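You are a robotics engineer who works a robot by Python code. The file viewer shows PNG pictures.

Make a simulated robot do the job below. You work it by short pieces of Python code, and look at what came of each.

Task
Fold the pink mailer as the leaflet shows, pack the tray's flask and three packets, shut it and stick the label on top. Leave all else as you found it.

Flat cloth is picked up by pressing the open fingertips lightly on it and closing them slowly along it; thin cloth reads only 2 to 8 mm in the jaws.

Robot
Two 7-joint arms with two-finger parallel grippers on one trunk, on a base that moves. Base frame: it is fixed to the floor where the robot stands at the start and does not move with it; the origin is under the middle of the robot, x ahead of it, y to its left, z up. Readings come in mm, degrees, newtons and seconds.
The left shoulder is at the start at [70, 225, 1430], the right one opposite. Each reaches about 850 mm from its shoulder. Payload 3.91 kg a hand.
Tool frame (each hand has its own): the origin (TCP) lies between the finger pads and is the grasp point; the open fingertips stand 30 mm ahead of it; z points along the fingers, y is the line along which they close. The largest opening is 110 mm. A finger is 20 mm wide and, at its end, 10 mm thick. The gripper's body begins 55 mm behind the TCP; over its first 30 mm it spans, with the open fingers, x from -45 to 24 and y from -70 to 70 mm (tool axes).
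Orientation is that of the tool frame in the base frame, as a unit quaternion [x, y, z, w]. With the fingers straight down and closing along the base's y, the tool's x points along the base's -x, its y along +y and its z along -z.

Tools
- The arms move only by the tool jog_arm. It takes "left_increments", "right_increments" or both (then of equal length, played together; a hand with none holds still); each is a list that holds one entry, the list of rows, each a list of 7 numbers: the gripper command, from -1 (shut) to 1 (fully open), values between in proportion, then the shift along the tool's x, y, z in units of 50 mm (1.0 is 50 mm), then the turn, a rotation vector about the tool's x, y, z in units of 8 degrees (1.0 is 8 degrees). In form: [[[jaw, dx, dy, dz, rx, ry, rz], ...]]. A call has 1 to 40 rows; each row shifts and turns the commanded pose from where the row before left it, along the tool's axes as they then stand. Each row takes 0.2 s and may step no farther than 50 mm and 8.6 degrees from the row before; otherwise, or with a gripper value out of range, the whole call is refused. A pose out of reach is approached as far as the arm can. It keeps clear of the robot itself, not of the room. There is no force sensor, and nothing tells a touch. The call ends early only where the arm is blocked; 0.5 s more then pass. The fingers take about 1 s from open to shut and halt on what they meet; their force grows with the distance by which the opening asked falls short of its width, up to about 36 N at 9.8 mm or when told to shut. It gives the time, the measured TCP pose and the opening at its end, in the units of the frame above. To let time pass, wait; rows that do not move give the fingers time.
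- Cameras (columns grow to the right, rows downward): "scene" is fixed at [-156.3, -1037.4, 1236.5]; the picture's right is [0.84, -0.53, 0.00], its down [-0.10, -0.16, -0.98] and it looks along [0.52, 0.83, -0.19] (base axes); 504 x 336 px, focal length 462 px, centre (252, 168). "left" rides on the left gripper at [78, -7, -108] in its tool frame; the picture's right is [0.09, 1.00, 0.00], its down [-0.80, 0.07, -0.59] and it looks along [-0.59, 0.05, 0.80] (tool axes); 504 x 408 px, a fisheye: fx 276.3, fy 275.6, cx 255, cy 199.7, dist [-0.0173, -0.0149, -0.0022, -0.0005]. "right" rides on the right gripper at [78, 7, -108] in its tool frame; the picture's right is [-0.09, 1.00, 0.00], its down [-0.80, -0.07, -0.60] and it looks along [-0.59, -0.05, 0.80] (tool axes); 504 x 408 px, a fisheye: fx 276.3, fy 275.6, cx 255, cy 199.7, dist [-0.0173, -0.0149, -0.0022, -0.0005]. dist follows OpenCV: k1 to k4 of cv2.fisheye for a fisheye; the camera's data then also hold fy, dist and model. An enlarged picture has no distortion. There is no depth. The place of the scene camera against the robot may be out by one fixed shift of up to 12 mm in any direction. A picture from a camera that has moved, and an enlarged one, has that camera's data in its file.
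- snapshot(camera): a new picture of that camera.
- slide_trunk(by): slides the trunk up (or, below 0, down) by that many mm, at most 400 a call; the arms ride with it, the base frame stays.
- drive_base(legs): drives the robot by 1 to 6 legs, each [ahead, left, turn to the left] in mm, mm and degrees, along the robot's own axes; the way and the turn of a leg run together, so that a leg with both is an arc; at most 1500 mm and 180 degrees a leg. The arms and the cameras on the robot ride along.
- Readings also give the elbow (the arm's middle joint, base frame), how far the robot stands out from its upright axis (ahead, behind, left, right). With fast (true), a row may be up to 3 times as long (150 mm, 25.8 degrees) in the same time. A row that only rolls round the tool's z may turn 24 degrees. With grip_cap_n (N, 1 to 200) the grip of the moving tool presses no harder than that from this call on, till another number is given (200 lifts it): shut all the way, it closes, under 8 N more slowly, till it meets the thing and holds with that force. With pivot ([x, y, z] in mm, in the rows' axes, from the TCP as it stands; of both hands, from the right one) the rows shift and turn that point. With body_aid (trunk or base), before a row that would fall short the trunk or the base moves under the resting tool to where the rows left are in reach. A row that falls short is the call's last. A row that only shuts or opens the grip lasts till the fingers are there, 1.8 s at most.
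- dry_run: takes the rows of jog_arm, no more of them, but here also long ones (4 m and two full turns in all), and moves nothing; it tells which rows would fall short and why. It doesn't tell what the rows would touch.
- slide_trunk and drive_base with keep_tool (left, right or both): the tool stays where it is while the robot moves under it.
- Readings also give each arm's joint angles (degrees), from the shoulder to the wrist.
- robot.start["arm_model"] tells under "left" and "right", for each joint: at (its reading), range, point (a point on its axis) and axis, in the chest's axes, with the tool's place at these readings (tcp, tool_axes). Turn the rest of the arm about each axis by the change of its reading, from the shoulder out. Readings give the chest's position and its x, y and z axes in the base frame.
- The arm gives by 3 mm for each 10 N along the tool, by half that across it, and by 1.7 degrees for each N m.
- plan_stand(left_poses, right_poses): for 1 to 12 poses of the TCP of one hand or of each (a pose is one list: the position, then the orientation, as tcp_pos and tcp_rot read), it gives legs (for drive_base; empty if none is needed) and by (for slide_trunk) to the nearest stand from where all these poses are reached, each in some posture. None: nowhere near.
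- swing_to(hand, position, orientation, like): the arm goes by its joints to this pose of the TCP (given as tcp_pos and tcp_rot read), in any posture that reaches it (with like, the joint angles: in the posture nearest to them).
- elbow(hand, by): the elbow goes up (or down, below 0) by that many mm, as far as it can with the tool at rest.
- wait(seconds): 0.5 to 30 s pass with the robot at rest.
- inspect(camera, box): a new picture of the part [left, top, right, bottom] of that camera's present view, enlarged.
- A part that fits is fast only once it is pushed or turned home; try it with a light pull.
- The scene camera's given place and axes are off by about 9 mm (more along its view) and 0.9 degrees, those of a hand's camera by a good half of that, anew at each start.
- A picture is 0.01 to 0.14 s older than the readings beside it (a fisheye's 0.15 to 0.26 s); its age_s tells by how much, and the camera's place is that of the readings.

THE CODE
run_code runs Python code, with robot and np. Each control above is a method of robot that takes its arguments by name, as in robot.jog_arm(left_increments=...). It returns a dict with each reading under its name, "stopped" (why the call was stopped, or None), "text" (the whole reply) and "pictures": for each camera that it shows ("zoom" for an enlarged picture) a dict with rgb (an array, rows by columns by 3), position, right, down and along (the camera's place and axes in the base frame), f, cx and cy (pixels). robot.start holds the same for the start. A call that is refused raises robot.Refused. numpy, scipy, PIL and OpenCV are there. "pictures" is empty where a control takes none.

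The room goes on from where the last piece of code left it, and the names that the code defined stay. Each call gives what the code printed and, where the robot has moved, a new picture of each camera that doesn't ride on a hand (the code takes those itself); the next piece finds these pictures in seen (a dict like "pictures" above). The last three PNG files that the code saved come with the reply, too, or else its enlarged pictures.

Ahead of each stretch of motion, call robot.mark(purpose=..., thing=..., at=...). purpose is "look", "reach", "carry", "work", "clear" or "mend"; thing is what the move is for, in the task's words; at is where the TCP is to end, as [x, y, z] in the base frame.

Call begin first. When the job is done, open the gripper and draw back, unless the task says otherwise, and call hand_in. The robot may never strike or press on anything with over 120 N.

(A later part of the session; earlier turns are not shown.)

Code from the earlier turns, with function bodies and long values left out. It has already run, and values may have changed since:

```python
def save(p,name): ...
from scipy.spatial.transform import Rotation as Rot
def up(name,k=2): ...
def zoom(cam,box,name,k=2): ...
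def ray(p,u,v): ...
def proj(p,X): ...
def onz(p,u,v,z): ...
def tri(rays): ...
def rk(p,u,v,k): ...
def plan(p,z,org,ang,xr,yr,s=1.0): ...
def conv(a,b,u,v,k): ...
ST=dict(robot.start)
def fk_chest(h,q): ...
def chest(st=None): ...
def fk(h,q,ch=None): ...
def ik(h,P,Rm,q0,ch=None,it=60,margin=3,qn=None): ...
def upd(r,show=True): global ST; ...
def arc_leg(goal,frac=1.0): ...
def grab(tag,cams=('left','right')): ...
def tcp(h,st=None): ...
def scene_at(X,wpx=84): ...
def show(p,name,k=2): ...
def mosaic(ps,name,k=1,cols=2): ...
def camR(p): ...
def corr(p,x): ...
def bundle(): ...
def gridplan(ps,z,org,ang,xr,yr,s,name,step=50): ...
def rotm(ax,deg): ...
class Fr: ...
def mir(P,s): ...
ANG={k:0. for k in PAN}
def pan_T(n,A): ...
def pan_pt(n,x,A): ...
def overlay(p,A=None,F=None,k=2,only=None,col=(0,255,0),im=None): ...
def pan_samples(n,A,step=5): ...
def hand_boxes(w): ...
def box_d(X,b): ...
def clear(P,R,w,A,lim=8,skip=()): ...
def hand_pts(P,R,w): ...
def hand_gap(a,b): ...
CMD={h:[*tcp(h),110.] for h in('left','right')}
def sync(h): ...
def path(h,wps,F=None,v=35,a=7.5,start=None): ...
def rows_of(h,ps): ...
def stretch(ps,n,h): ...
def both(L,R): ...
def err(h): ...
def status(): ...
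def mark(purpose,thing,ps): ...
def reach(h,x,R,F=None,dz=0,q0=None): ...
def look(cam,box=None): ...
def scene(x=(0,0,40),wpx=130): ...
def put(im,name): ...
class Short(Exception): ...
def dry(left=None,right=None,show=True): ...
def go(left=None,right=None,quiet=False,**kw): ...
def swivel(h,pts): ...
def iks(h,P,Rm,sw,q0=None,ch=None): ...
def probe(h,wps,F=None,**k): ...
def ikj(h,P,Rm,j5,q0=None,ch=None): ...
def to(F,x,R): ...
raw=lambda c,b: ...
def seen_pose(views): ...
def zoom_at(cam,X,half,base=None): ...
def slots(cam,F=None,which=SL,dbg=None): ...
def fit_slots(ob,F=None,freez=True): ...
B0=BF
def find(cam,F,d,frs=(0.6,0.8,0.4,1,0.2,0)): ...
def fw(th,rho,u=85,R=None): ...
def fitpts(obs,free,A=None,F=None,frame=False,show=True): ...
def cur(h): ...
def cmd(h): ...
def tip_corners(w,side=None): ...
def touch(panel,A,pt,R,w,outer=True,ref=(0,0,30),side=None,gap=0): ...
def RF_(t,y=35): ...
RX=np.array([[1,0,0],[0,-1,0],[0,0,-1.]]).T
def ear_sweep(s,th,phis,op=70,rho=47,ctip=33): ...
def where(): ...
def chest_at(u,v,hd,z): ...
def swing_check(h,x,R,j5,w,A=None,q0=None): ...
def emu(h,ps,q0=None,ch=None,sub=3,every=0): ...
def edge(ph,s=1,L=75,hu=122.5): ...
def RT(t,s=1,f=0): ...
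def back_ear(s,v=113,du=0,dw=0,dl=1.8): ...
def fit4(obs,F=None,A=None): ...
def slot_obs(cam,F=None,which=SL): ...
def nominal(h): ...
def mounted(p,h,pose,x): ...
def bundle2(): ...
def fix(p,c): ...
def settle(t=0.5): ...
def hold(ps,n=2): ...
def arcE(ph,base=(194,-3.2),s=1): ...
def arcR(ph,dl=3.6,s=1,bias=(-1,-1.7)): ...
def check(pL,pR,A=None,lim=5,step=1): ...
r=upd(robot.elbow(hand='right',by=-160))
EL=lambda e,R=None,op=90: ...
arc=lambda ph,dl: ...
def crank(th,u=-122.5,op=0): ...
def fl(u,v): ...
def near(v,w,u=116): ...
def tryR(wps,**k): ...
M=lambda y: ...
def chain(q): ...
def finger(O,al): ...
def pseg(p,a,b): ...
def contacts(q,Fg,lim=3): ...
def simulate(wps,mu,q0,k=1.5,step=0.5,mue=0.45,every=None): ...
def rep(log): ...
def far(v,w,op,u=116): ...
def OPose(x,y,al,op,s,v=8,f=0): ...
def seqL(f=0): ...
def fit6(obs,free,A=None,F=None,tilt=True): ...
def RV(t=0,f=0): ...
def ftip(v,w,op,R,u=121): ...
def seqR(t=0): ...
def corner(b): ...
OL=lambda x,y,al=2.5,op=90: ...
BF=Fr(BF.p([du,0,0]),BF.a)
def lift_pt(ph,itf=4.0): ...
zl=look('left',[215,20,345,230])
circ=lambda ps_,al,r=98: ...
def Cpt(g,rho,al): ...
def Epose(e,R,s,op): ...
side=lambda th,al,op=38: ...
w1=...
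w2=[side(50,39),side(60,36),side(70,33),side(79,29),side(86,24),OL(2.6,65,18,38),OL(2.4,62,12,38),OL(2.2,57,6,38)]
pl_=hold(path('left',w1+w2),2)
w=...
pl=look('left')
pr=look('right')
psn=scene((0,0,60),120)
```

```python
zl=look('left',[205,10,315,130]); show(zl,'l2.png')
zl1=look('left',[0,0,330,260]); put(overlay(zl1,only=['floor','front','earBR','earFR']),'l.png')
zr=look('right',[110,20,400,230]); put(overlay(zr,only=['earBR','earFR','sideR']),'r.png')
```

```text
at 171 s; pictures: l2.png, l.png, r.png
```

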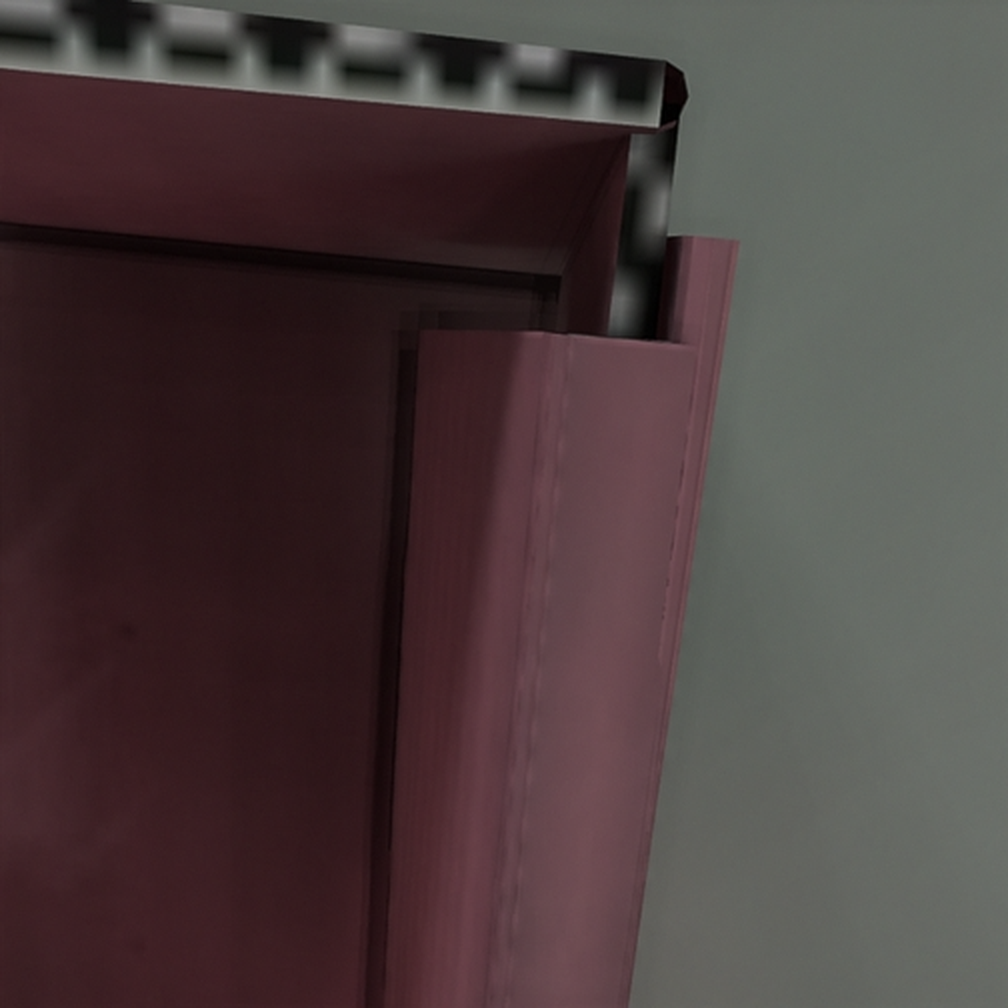

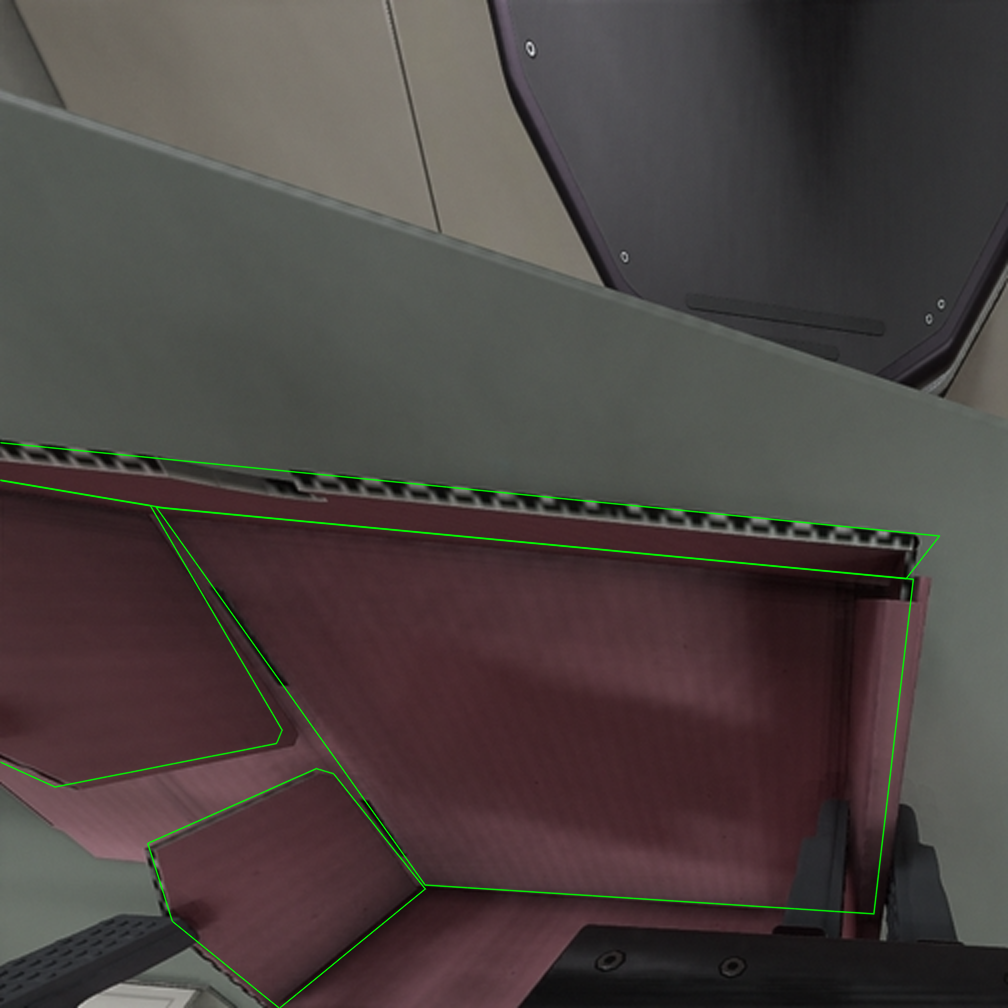

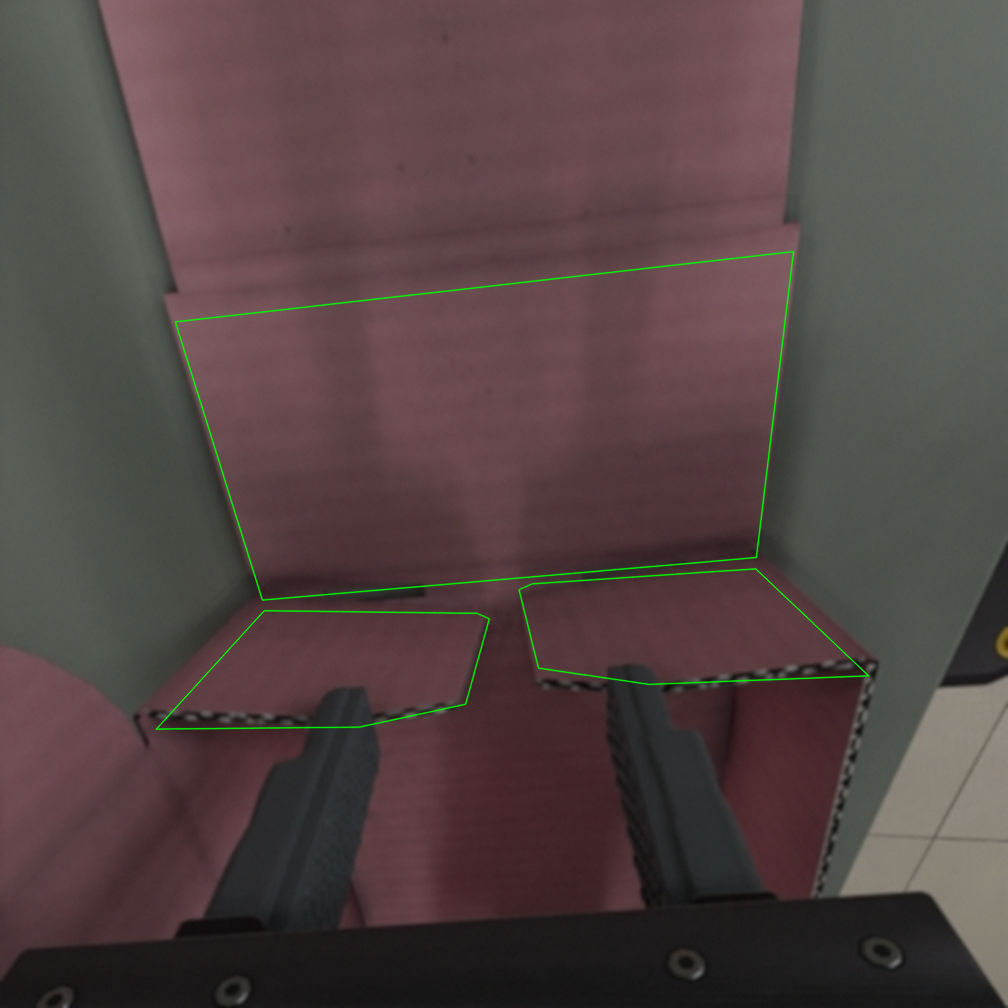

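```python
BF=Fr(BF.p([3.0,0.8,0]),BF.a)
PR,RR=cmd('right'); print(PR,cmd('left')[0])
w=[OL(2.6,26,0,12),OL(2.4,21,-1.5,12),OL(1.6,21,-2,8),OL(-0.2,21,-2,3.5),OL(-0.2,21,-2,3.5),OL(-0.2,21,-2,3.5),OL(-0.2,19,-2,3.5),OL(-0.2,17.5,-2,3.5)]
pl_=hold(path('left',w),2)
pr_=path('right',[([PR[0],0,PR[2]-1.5],RX,52),([PR[0],0,PR[2]-3.2],RX,47.5),([PR[0],0,PR[2]-5],RX,47.5)]); pr_+=[pr_[-1]]*(len(pl_)-len(pr_))
mark('work','pink mailer: press the left inner wall home',pl_); r=go(left=pl_,right=pr_); print(r['text'][-400:])
ANG.update(sideL=90,stripL=90,innerL=90,front=87,back=87)
zl=look('left',[205,10,315,130]); put(overlay(zl,only=['innerL','sideL']),'l2.png')
pl=look('left'); put(overlay(pl,only=['sideL','innerL','front']),'l.png')
psn=scene((0,0,60),120); put(overlay(psn,only=['sideL','stripL','earFR','earBR']),'s.png')
```

```text
[117.92018929   1.24568934 106.05465928] [-118.87519587    1.40558629   62.05465928]
left tcp [-120.4   -0.5   49.5] err [ 1.6 -0.5  2. ] [ 0.1 -0.9 -0.1] w 9.4 q [81.6, 24.1, -115.5, 83.4, -61.3, -5.2, 151.0]
right tcp [116.5  -0.5 104.4] err [-1.4 -0.5  3.3] [ 0.6 -0.1 -0.2] w 47.2 q [9.4, -7.9, -6.1, 95.2, -25.1, -106.3, -59.5]
clock 173.9 chest z 1287.6 base [1200.5, -131.3, 116.5]
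 998.8]
left joints allow a turn about the tool's z of: [340.0, -30.0]
right joints allow a turn about the tool's z of: [30.0, -10.0]
trunk travel left (down, up): [-784.0, 156.0]
robot x, y, heading: [1200.5, -131.3, 116.5]
stands out: [537.0, 265.0, 410.0, 287.0]
chest position: [1201.7, -128.1, 1287.6]
chest axes: [[-0.4458, 0.8951, -0.0016], [-0.8951, -0.4458, -0.0001], [-0.0008, 0.0014, 1.0]]
at 174 s; pictures: scene, l2.png, l.png, s.png
```

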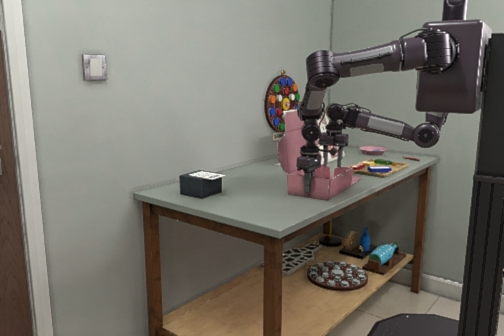

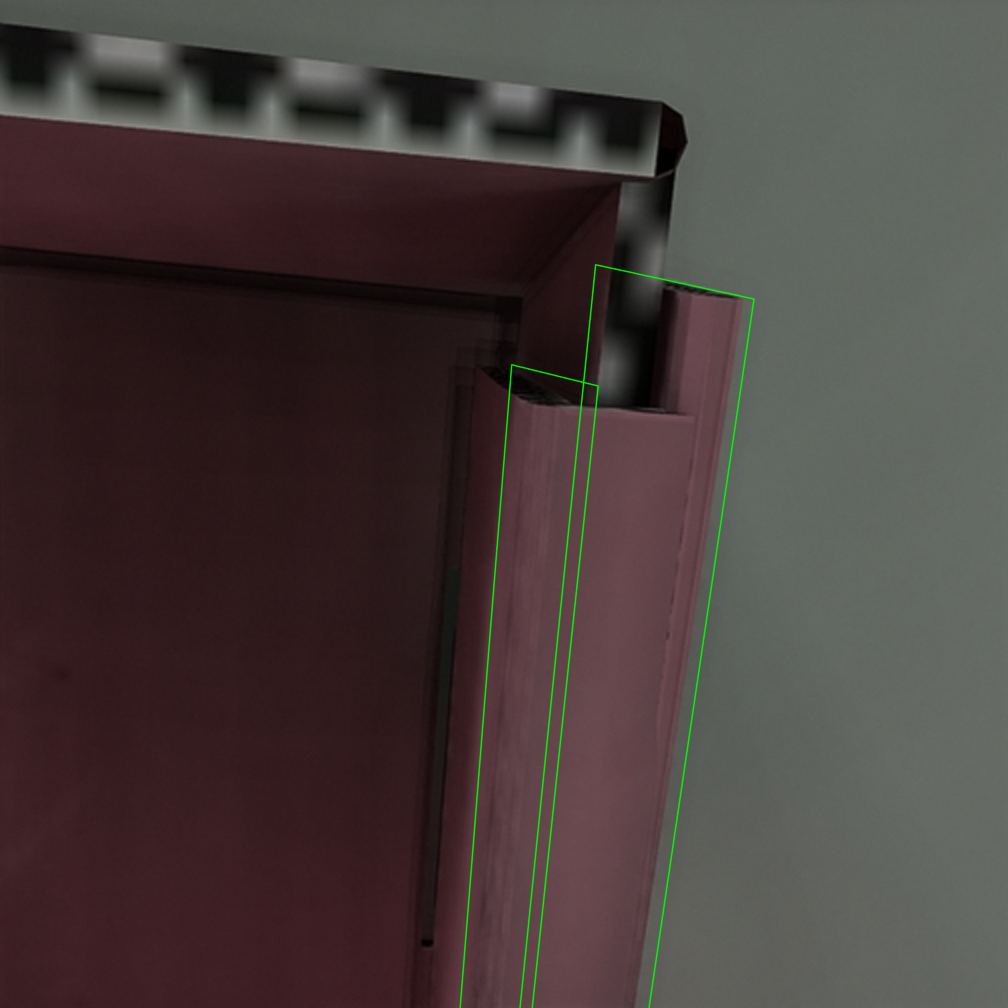

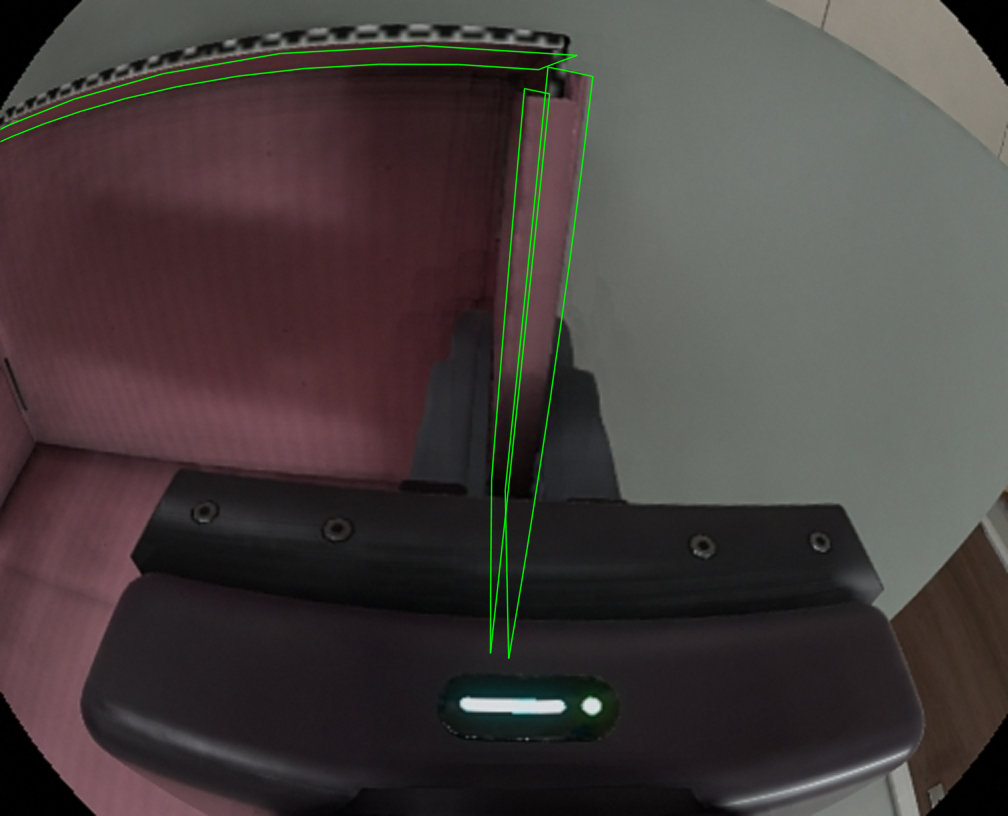

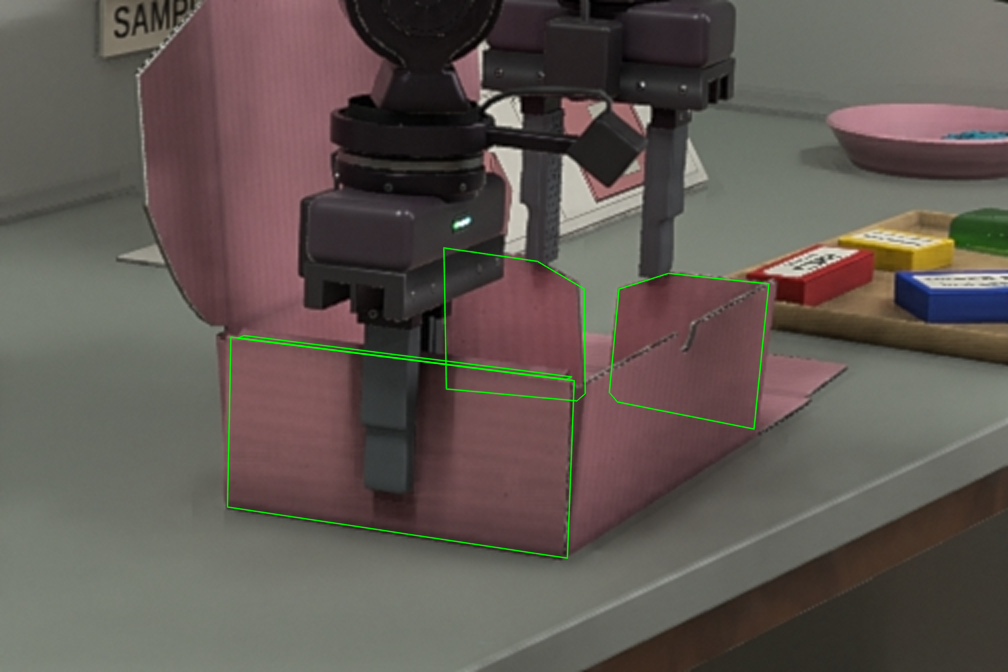

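```python
print(r['text'][:700])
psn=scene((-122,-70,74),16); put(overlay(psn,only=['sideL','stripL']),'s.png'); show(psn,'s2.png')
zl=look('left',[232,70,282,130]); show(zl,'l2.png')
```

```text
clock: 173.9
left_tcp_pos: [880.7, 241.0, 831.5]
left_tcp_rot: [0.855, -0.518, -0.006, 0.008]
left_grip_width: 9.4
left_joint angles: [81.6, 24.1, -115.5, 83.4, -61.3, -5.2, 151.0]
left_elbow: [749.9, 34.4, 1236.4]
right_tcp_pos: [1090.6, 351.0, 886.4]
right_tcp_rot: [0.971, 0.237, 0.0, -0.005]
right_grip_width: 47.2
right_joint angles: [9.4, -7.9, -6.1, 95.2, -25.1, -106.3, -59.5]
right_elbow: [1303.6, 72.8, 998.8]
left joints allow a turn about the tool's z of: [340.0, -30.0]
right joints allow a turn about the tool's z of: [30.0, -10.0]
trunk travel left (down, up): [-784.0, 156.0]
robot x, y, heading: [1200.5, -131.3, 116.5]
stands out: [537.0, 265.0, 410.0, 287.0]
chest position: [1201.
at 174 s; pictures: s.png, s2.png, l2.png
```

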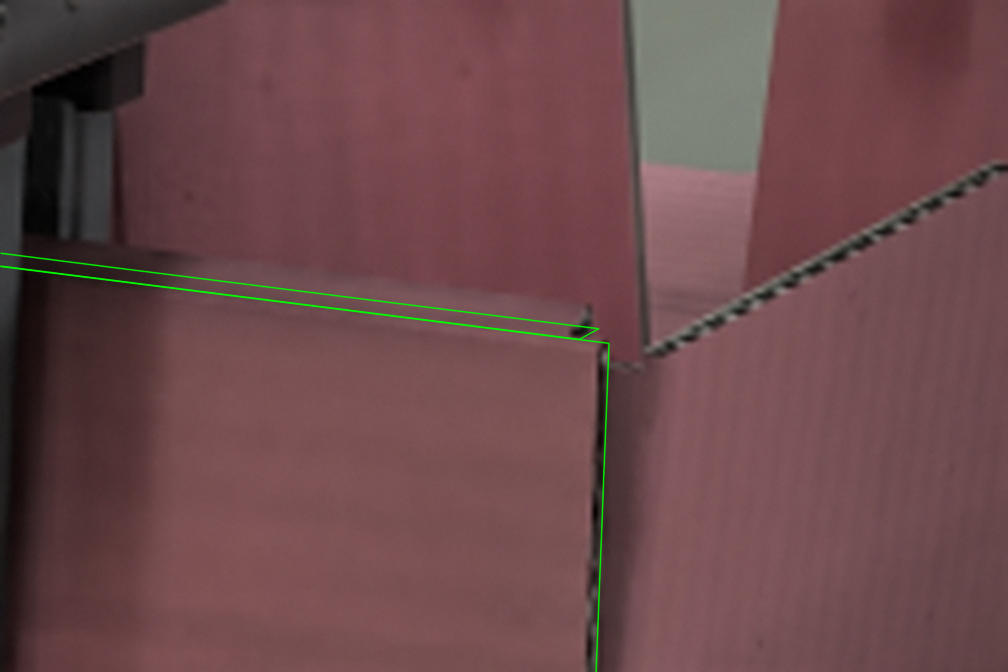

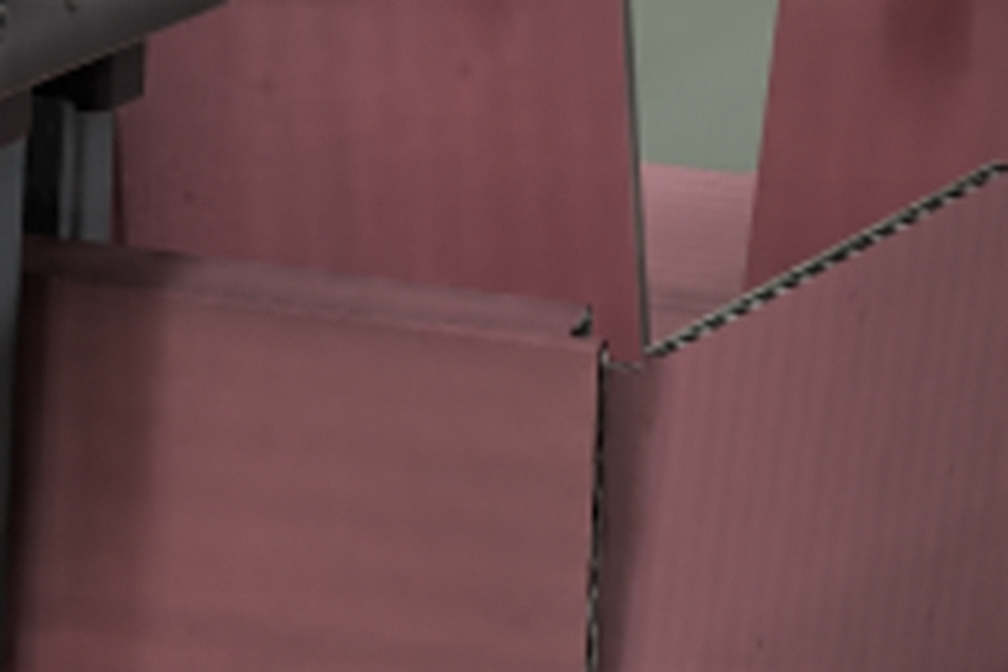

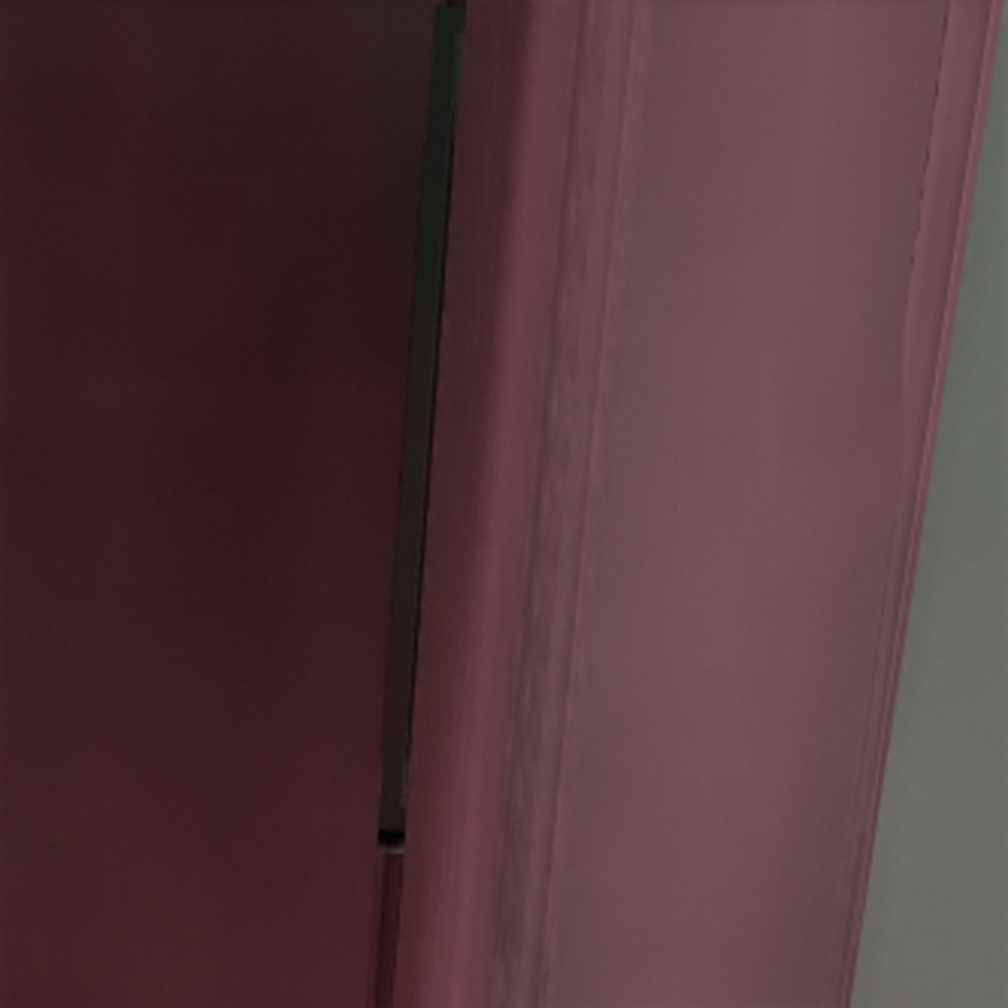

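```python
pl_=hold(path('left',[OL(3.5,20,-1,12),OL(6.5,24,0,19)]),2)
mark('work','pink mailer: check that the left tabs hold',pl_); r=go(left=pl_)
zl=look('left',[205,10,315,130]); put(overlay(zl,only=['innerL','sideL']),'l2.png')
pl=look('left'); show(pl,'l.png')
psn=scene((-122,-70,74),16); put(overlay(psn,only=['sideL','stripL']),'s.png')
```

```text
left tcp [-124.5   -0.4   53.3] err [-2.5 -0.4 -0.7] [-0.   0.7 -0.1] w 19.0 q [81.9, 24.9, -115.2, 84.1, -61.4, -5.0, 150.8]
right tcp [116.1  -0.3 104.3] err [-1.8 -0.3  3.2] [ 0.4 -0.2 -0.2] w 46.9 q [9.2, -7.9, -6.1, 95.4, -25.1, -106.4, -59.5]
clock 174.9 chest z 1288.0 base [1200.5, -131.3, 116.5]
at 175 s; pictures: scene, l2.png, l.png, s.png
```

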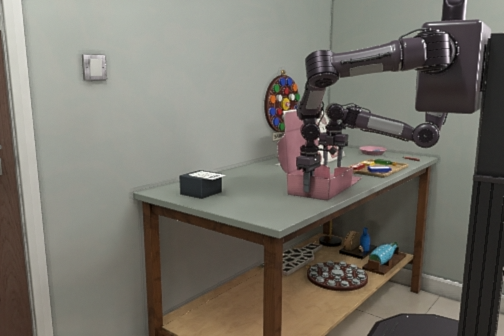

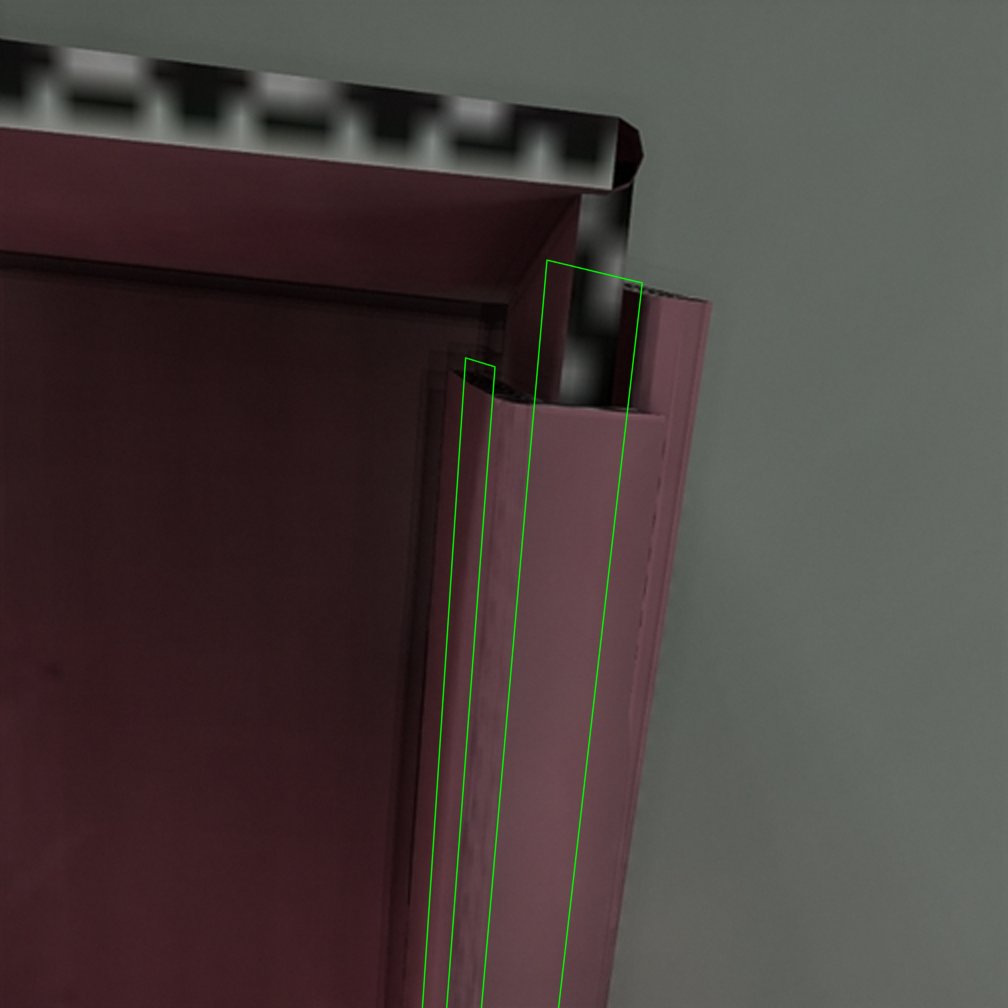

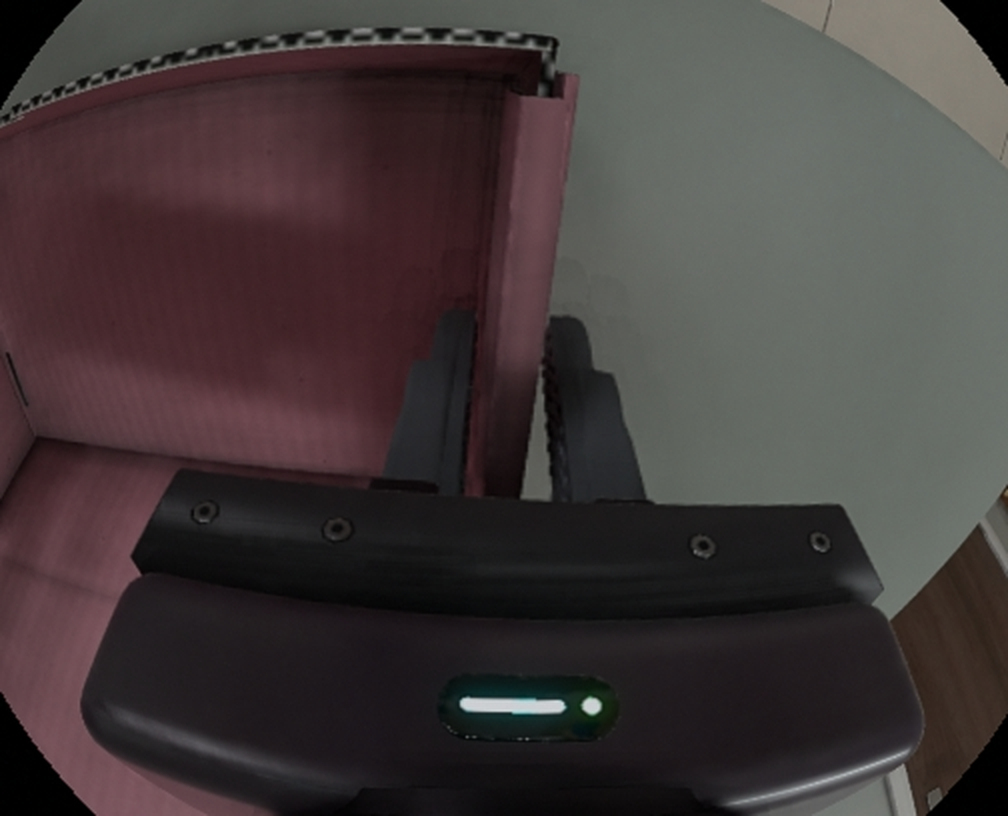

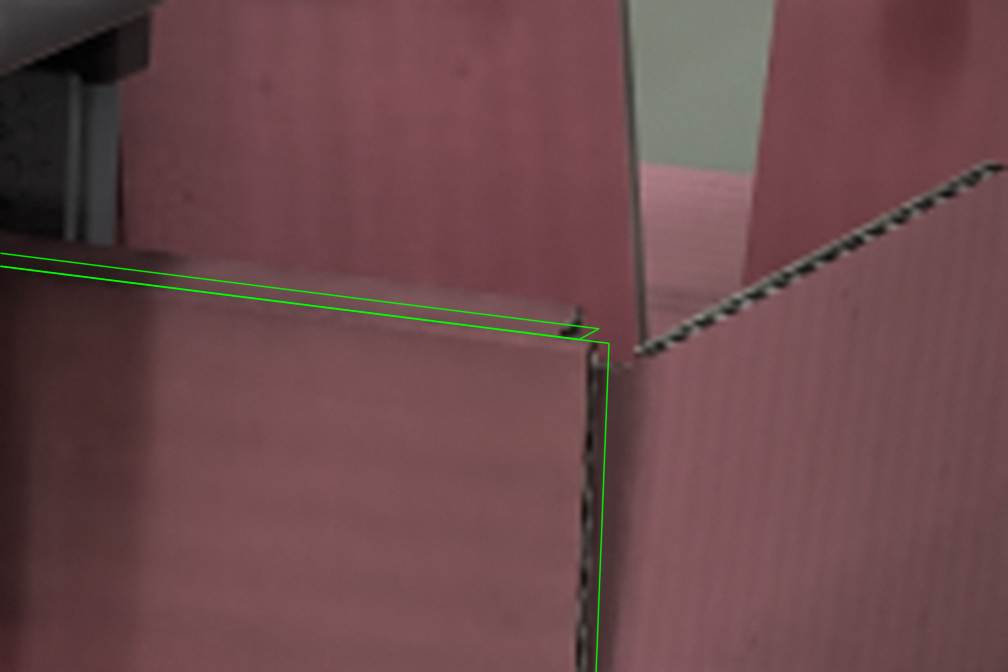

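```python
pl_=hold(path('left',[OL(5,42,0,22),OL(5,64,0,22)]),2)
mark('work','pink mailer: press the left wall top down',pl_); r=go(left=pl_)
zl=look('left',[205,10,315,200]); put(overlay(zl,only=['innerL','sideL']),'l2.png')
psn=scene((-122,-70,74),16); put(overlay(psn,only=['sideL','stripL']),'s.png')
```

```text
left tcp [-119.6   -1.1   91.8] err [-0.6 -1.1 -2.2] [-0.1  0.6 -0.2] w 22.3 q [86.9, 26.5, -114.2, 89.3, -65.0, -2.8, 154.0]
right tcp [116.3  -0.3 103.3] err [-1.6 -0.3  2.2] [ 0.4 -0.2 -0.2] w 46.9 q [9.3, -8.0, -6.0, 95.6, -25.1, -106.7, -59.6]
clock 176.4 chest z 1286.5 base [1200.5, -131.3, 116.5]
at 176 s; pictures: scene, l2.png, s.png
```

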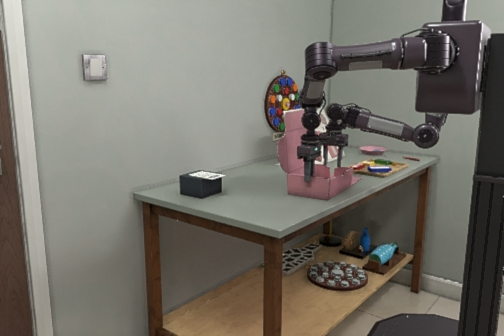

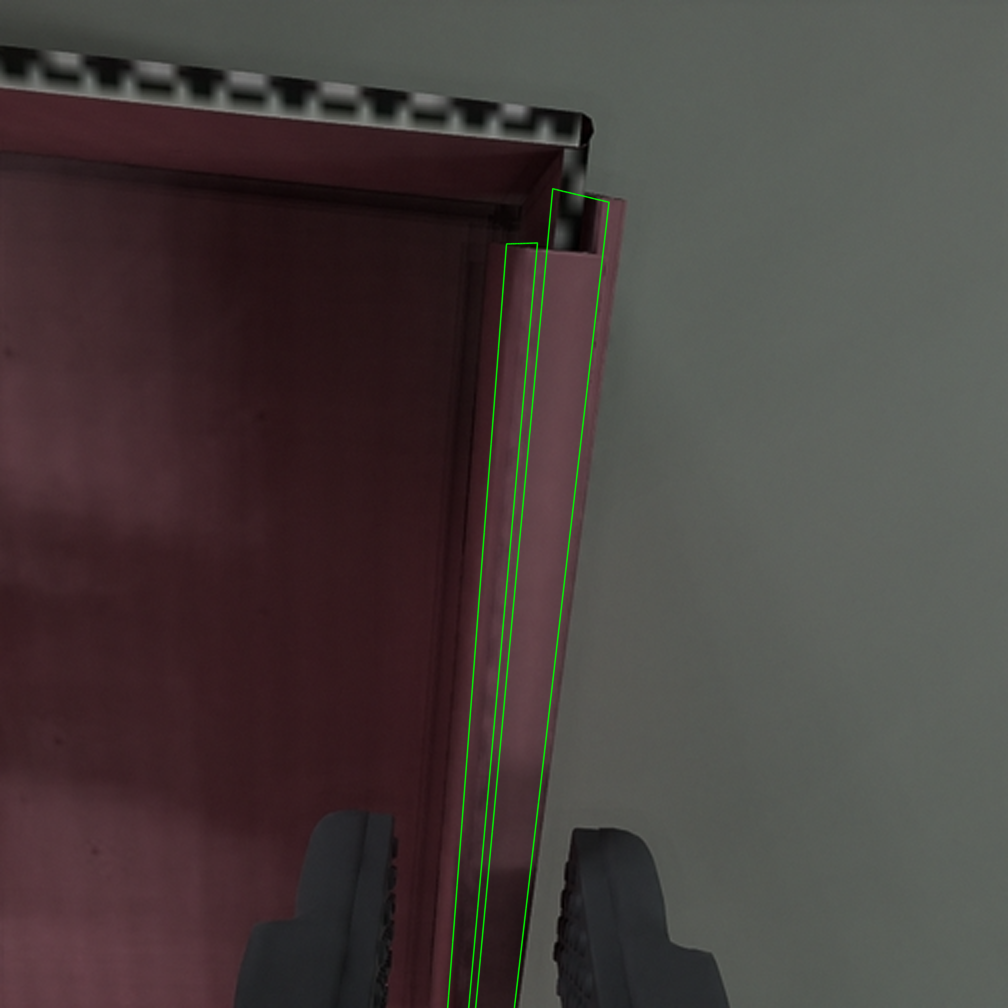

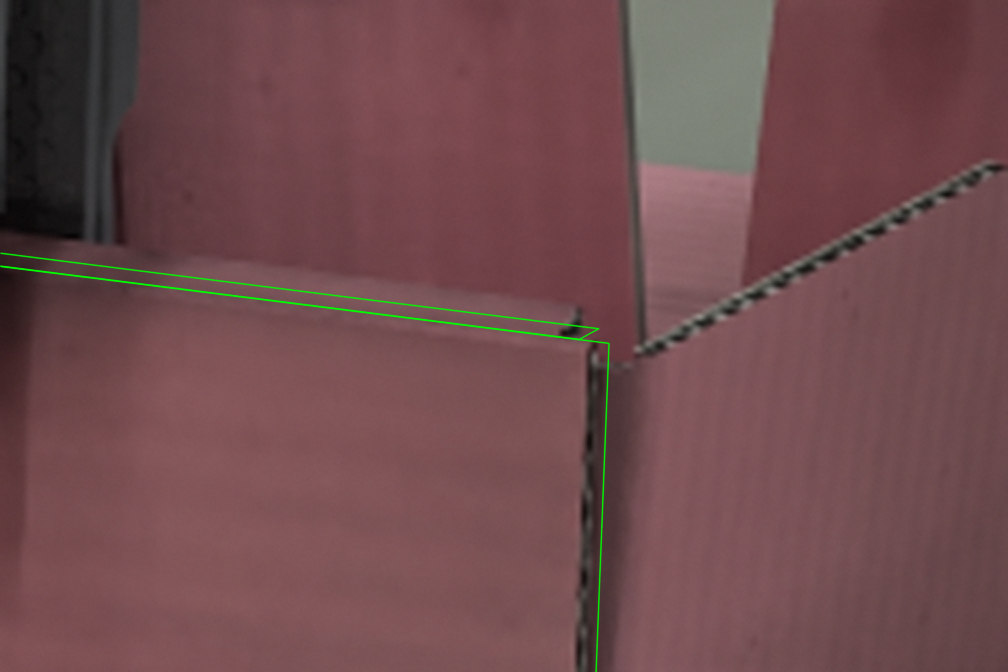

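```python
print('tray corners',[BF.i(B0.p([u,v,0])).round() for u,v in [(385,-167),(385,50),(690,50),(690,-167)]])
print('red',BF.i(B0.p([470,5,0])).round())
OR=lambda x,y,al=2.5,op=90,f=0: OPose(x,y,al,op,1,v=0,f=f)
PR,RR=cmd('right')
def Rmix(Ra,Rb,t): return Ra@Rot.from_rotvec(Rot.from_matrix(Ra.T@Rb).as_rotvec()*t).as_matrix()
Rt=RT(2.5,1)
wa=[(PR+[2,0,14],RX,55),([175,-8,122],Rmix(RX,Rt,0.3),70),([225,-5,95],Rmix(RX,Rt,0.7),85),OR(166,25),OR(165,8)]
wb=[OR(*lift_pt(p,4.3)) for p in (0,30,60)]+[OR(95,46,20),OR(57,77,12),OR(0,98,2),OR(-44,84,0)]+[OR(*Cpt(g,r,al),al,op) for g,r,al,op in [(34,42,-6,60),(63,58,-14,12),(90,64,-18,0)]]+[OR(-25,60,-10,0),OR(-3,90,0,0)]
ps=path('right',wa+wb,v=200,a=60); dry(right=ps); emu('right',ps,sub=10,every=1)
Lp=OL(-1.5,75,0,0)
print([round(hand_gap((BF.i(p[0]),BF.R.T@p[1],p[2]),Lp)) for p in ps])
check(None,path('right',wa),ANG,lim=8)
```

```text
tray corners [array([ 316., -152.,    0.]), array([362.,  60.,   0.]), array([660.,  -5.,   0.]), array([ 614., -217.,    0.])]
red [435.  -2.   0.]
right hand would fall short: row 7, 8, 9, 10, 11, 12, 13, 14, 15, 16, 17 (row 7: the arm would meet the robot's body; short by 12.0 mm and 0.0 degrees; another posture of the arm reaches the last pose; with body_aid the robot looks for a place from which the rows are in reach)
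0 [120.  -0. 115.] [  10.   -9.   -5.   96.  -25. -109.  -61.] 0.0
1 [175.  -8. 122.] [   8.   -6.   -0.  101.  -16. -110.  -48.] 0.0
2 [225.  -5.  95.] [   7.   -2.    3.   98.   -4. -106.  -27.] 0.1
3 [247.  -0.  57.] [  7.  -1.   4.  92.   7. -99. -12.] 0.1
4 [246.   0.  40.] [  7.  -1.   4.  90.   7. -97. -12.] 0.0
5 [237.   0.  30.] [  7.  -2.   3.  88.   7. -95. -11.] 0.0
6 [228.  -0.  66.] [   7.   -1.    1.   93.    8. -101.   -9.] 0.0
7 [202.   0.  92.] [   8.   -1.   -4.   97.    9. -105.   -6.] 0.0
8 [188.   0.  90.] [  10.  -15.   14.   95.    8. -106.  -21.] 0.0
9 [144.  -0. 116.] [   9.   -9.   -2.   99.   10. -107.   -7.] 0.2
10 [ 81.  -0. 130.] [  13.   -3.  -21.   96.   11. -109.   10.] 0.0
11 [ 36.   0. 114.] [  16.   -5.  -28.   90.   12. -107.   16.] 0.0
12 [42. -0. 81.] [  17.   -2.  -34.   85.   12. -104.   19.] 0.1
13 [70.  0. 52.] [  19.    3.  -39.   80.   12. -103.   23.] 0.1
14 [100.   0.  39.] [  20.    6.  -41.   80.   12. -102.   23.] 0.0
15 [95. -0. 90.] [  17.    4.  -32.   89.   12. -107.   17.] 0.1
16 [122.   0. 120.] [  12.   -0.  -18.   97.   11. -109.    6.] 0.2
[137, 184, 223, 253, 253, 244, 233, 206, 200, 151, 85, 37, 33, 42, 55, 80, 123]
0 r [120.  -0. 115.] 55 low 85 {} gap 133
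1 r [134.  -2. 117.] 59 low 87 {} gap 144
2 r [147.  -4. 119.] 62 low 88 {} gap 155
3 r [161.  -6. 120.] 66 low 90 {} gap 167
4 r [175.  -8. 122.] 70 low 91 {} gap 180
5 r [185.  -7. 117.] 73 low 86 {} gap 189
6 r [195.  -7. 111.] 76 low 80 {} gap 194
7 r [205.  -6. 106.] 79 low 75 {} gap 201
8 r [215.  -6. 100.] 82 low 69 {} gap 210
9 r [225.  -5.  95.] 85 low 63 {} gap 219
10 r [231.  -4.  85.] 86 low 54 {} gap 224
11 r [236.  -2.  76.] 88 low 44 {} gap 231
12 r [242.  -1.  66.] 89 low 34 {} gap 239
13 r [247.  -0.  57.] 90 low 25 {} gap 248
14 r [246.   0.  40.] 90 low 8 {} gap 248
at 176 s; pictures: scene
```

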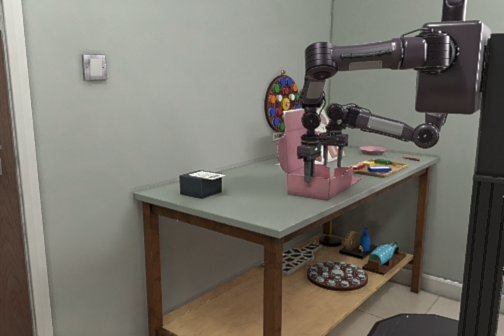

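```python
print(ST['chest position'],ST['trunk travel left (down, up)'])
for up_ in (80,120,150):
    ps2=[(p[0]-np.array([0,0,up_]),p[1],p[2]) for p in [tuple(CMD['right'])]+ps]
    pl2=[(BF.p(p[0])-np.array([0,0,up_]),BF.R@p[1],p[2]) for p in [OL(5,64,0,22),Lp]]
    print(up_); dry(right=ps2); dry(left=pl2)
    print([int(q[5]) for q in emu('right',ps2,sub=10)])
```

```text
[1200.1, -128.0, 1286.5] [-784.0, 156.0]
80
right hand would fall short: row 11, 12 (row 11: the arm would meet the robot's body; short by 50.0 mm and 8.0 degrees; another posture of the arm reaches the last pose; with body_aid the robot looks for a place from which the rows are in reach)
every row is in reach
[-93, -95, -97, -93, -86, -83, -81, -87, -92, -93, -95, -96, -94, -90, -89, -88, -94, -96]
120
every row is in reach
every row is in reach
[-86, -88, -90, -86, -79, -76, -74, -81, -85, -87, -88, -90, -87, -83, -80, -79, -86, -89]
150
every row is in reach
every row is in reach
[-80, -83, -85, -81, -74, -71, -68, -75, -80, -82, -83, -84, -81, -76, -73, -71, -80, -84]
at 176 s; pictures: scene
```

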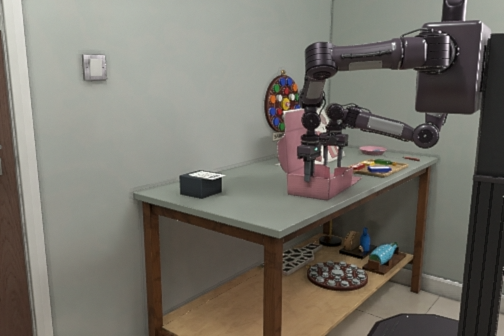

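```python
robot.mark(purpose='reach',thing='pink mailer: right side flap (trunk up for reach)',at=[float(x) for x in OR and BF.p(OR(165,8)[0]).round(1)])
r=upd(robot.slide_trunk(by=148,keep_tool='both')); print(r['text'][-200:]); status(); sync('left'); sync('right')
pl=look('left'); put(overlay(pl,only=['sideL','innerL','front','floor']),'l.png')
pr=look('right'); put(overlay(pr,only=['earBR','earFR','sideR','front','back']),'r.png')
```

```text
[1200.5, -131.3, 116.5]
stands out: [538.0, 265.0, 373.0, 282.0]
chest position: [1200.1, -127.1, 1433.5]
chest axes: [[-0.4457, 0.8952, -0.0026], [-0.8952, -0.4457, -0.0005], [-0.0016, 0.0021, 1.0]]
left tcp [-120.    -0.    90.9] err [-1.  -0.  -3.1] [-0.1  0.6 -0.1] w 22.3 q [70.1, 16.0, -120.8, 65.5, -50.0, -4.2, 144.7]
right tcp [116.5  -0.2 104.6] err [-1.5 -0.2  3.5] [ 0.4 -0.1 -0.2] w 46.3 q [10.7, 0.7, -14.5, 72.4, -22.1, -81.5, -54.8]
clock 179.3 chest z 1433.5 base [1200.5, -131.3, 116.5]
at 179 s; pictures: scene, l.png, r.png
```

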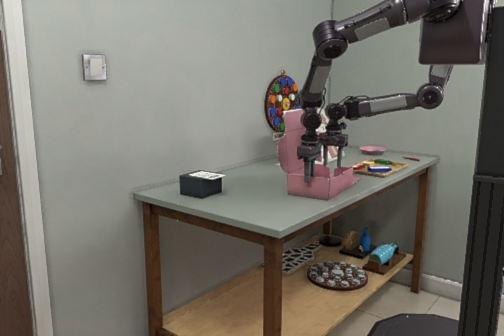

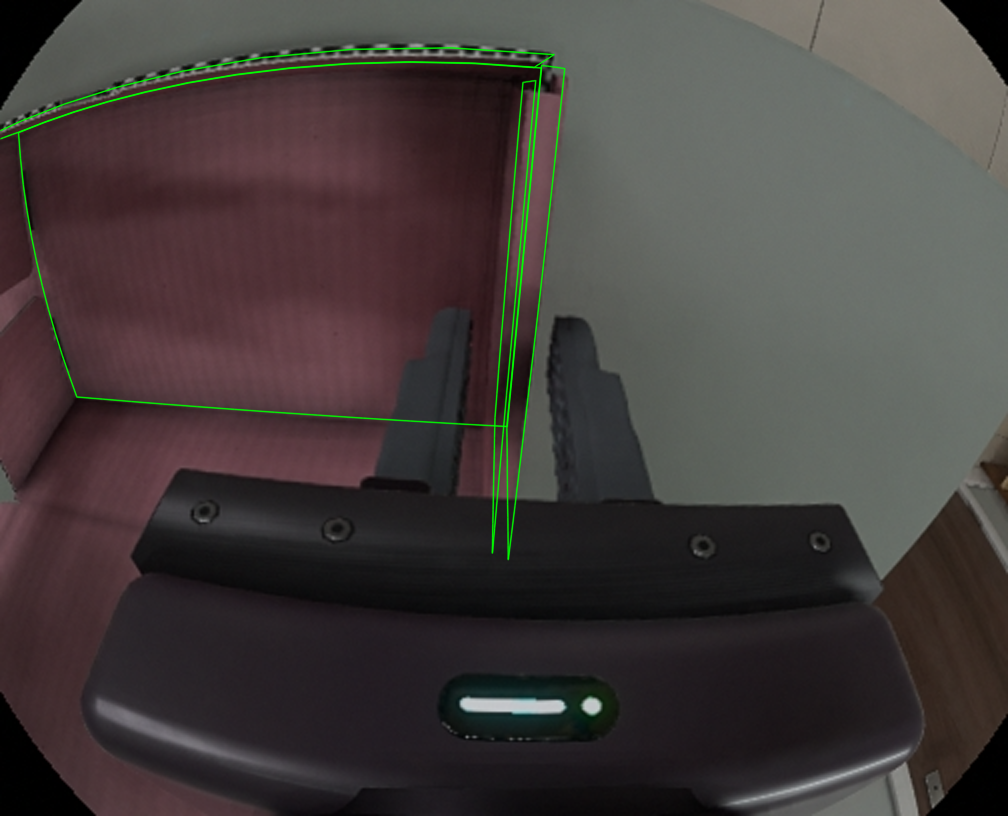

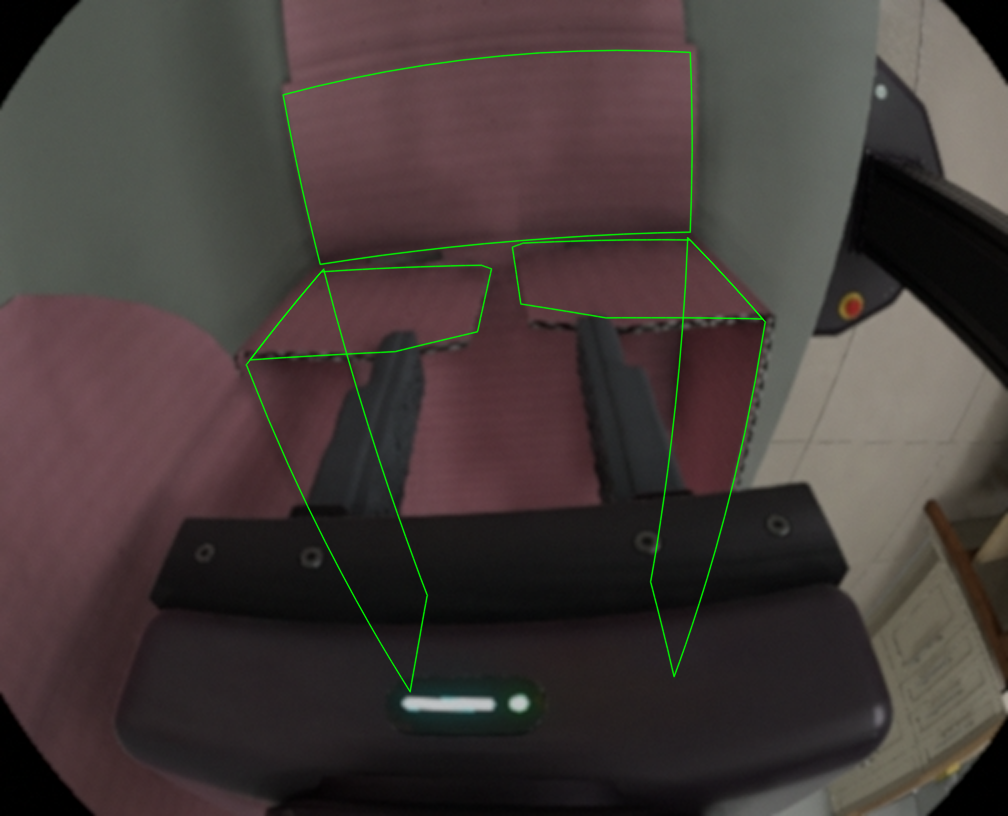

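```python
ANG.update(front=84.5,back=84.5,earFR=93,earBR=97)
pl_=path('left',[OL(6,86,0,22),OL(2,88,0,10),OL(-1.8,86,0,0),OL(-1.8,83,0,0),OL(-1.8,80,0,0),OL(-1.8,77,0,0),OL(-1.8,73.8,0,0)])
PR,RR=cmd('right')
wa=[(PR+[2,0,14],RX,55),([175,-8,120],Rmix(RX,Rt,0.3),70,40),([225,-5,92],Rmix(RX,Rt,0.68),85,40),OR(166,28)+(30,),OR(165,8)+(20,)]
pr_=hold([tuple(CMD['right'])]*4+path('right',wa,a=8.4),2); pl_+=[pl_[-1]]*(len(pr_)-len(pl_))
mark('reach','pink mailer: press left wall top, reach right side flap',pr_); go(left=pl_,right=pr_)
pr=look('right'); put(overlay(pr),'r.png')
psn=scene((-122,-70,74),16); put(overlay(psn,only=['sideL','stripL']),'s.png')
pl=look('left'); put(overlay(pl,only=['sideL','innerL','front','floor']),'l.png')
```

```text
left tcp [-122.3   -0.4  111.3] err [ 0.9 -0.4  7.5] [ 0.   0.2 -0.2] w 0.0 q [70.6, 19.3, -116.7, 69.2, -53.1, -6.4, 143.3]
right tcp [246.   -1.9  34.8] err [-0.3 -1.9 -5.2] [-0.7  0.   0.2] w 90.1 q [12.4, -3.4, 8.6, 58.6, 8.6, -71.3, -17.1]
clock 184.5 chest z 1436.0 base [1200.5, -131.3, 116.5]
at 185 s; pictures: scene, r.png, s.png, l.png
```

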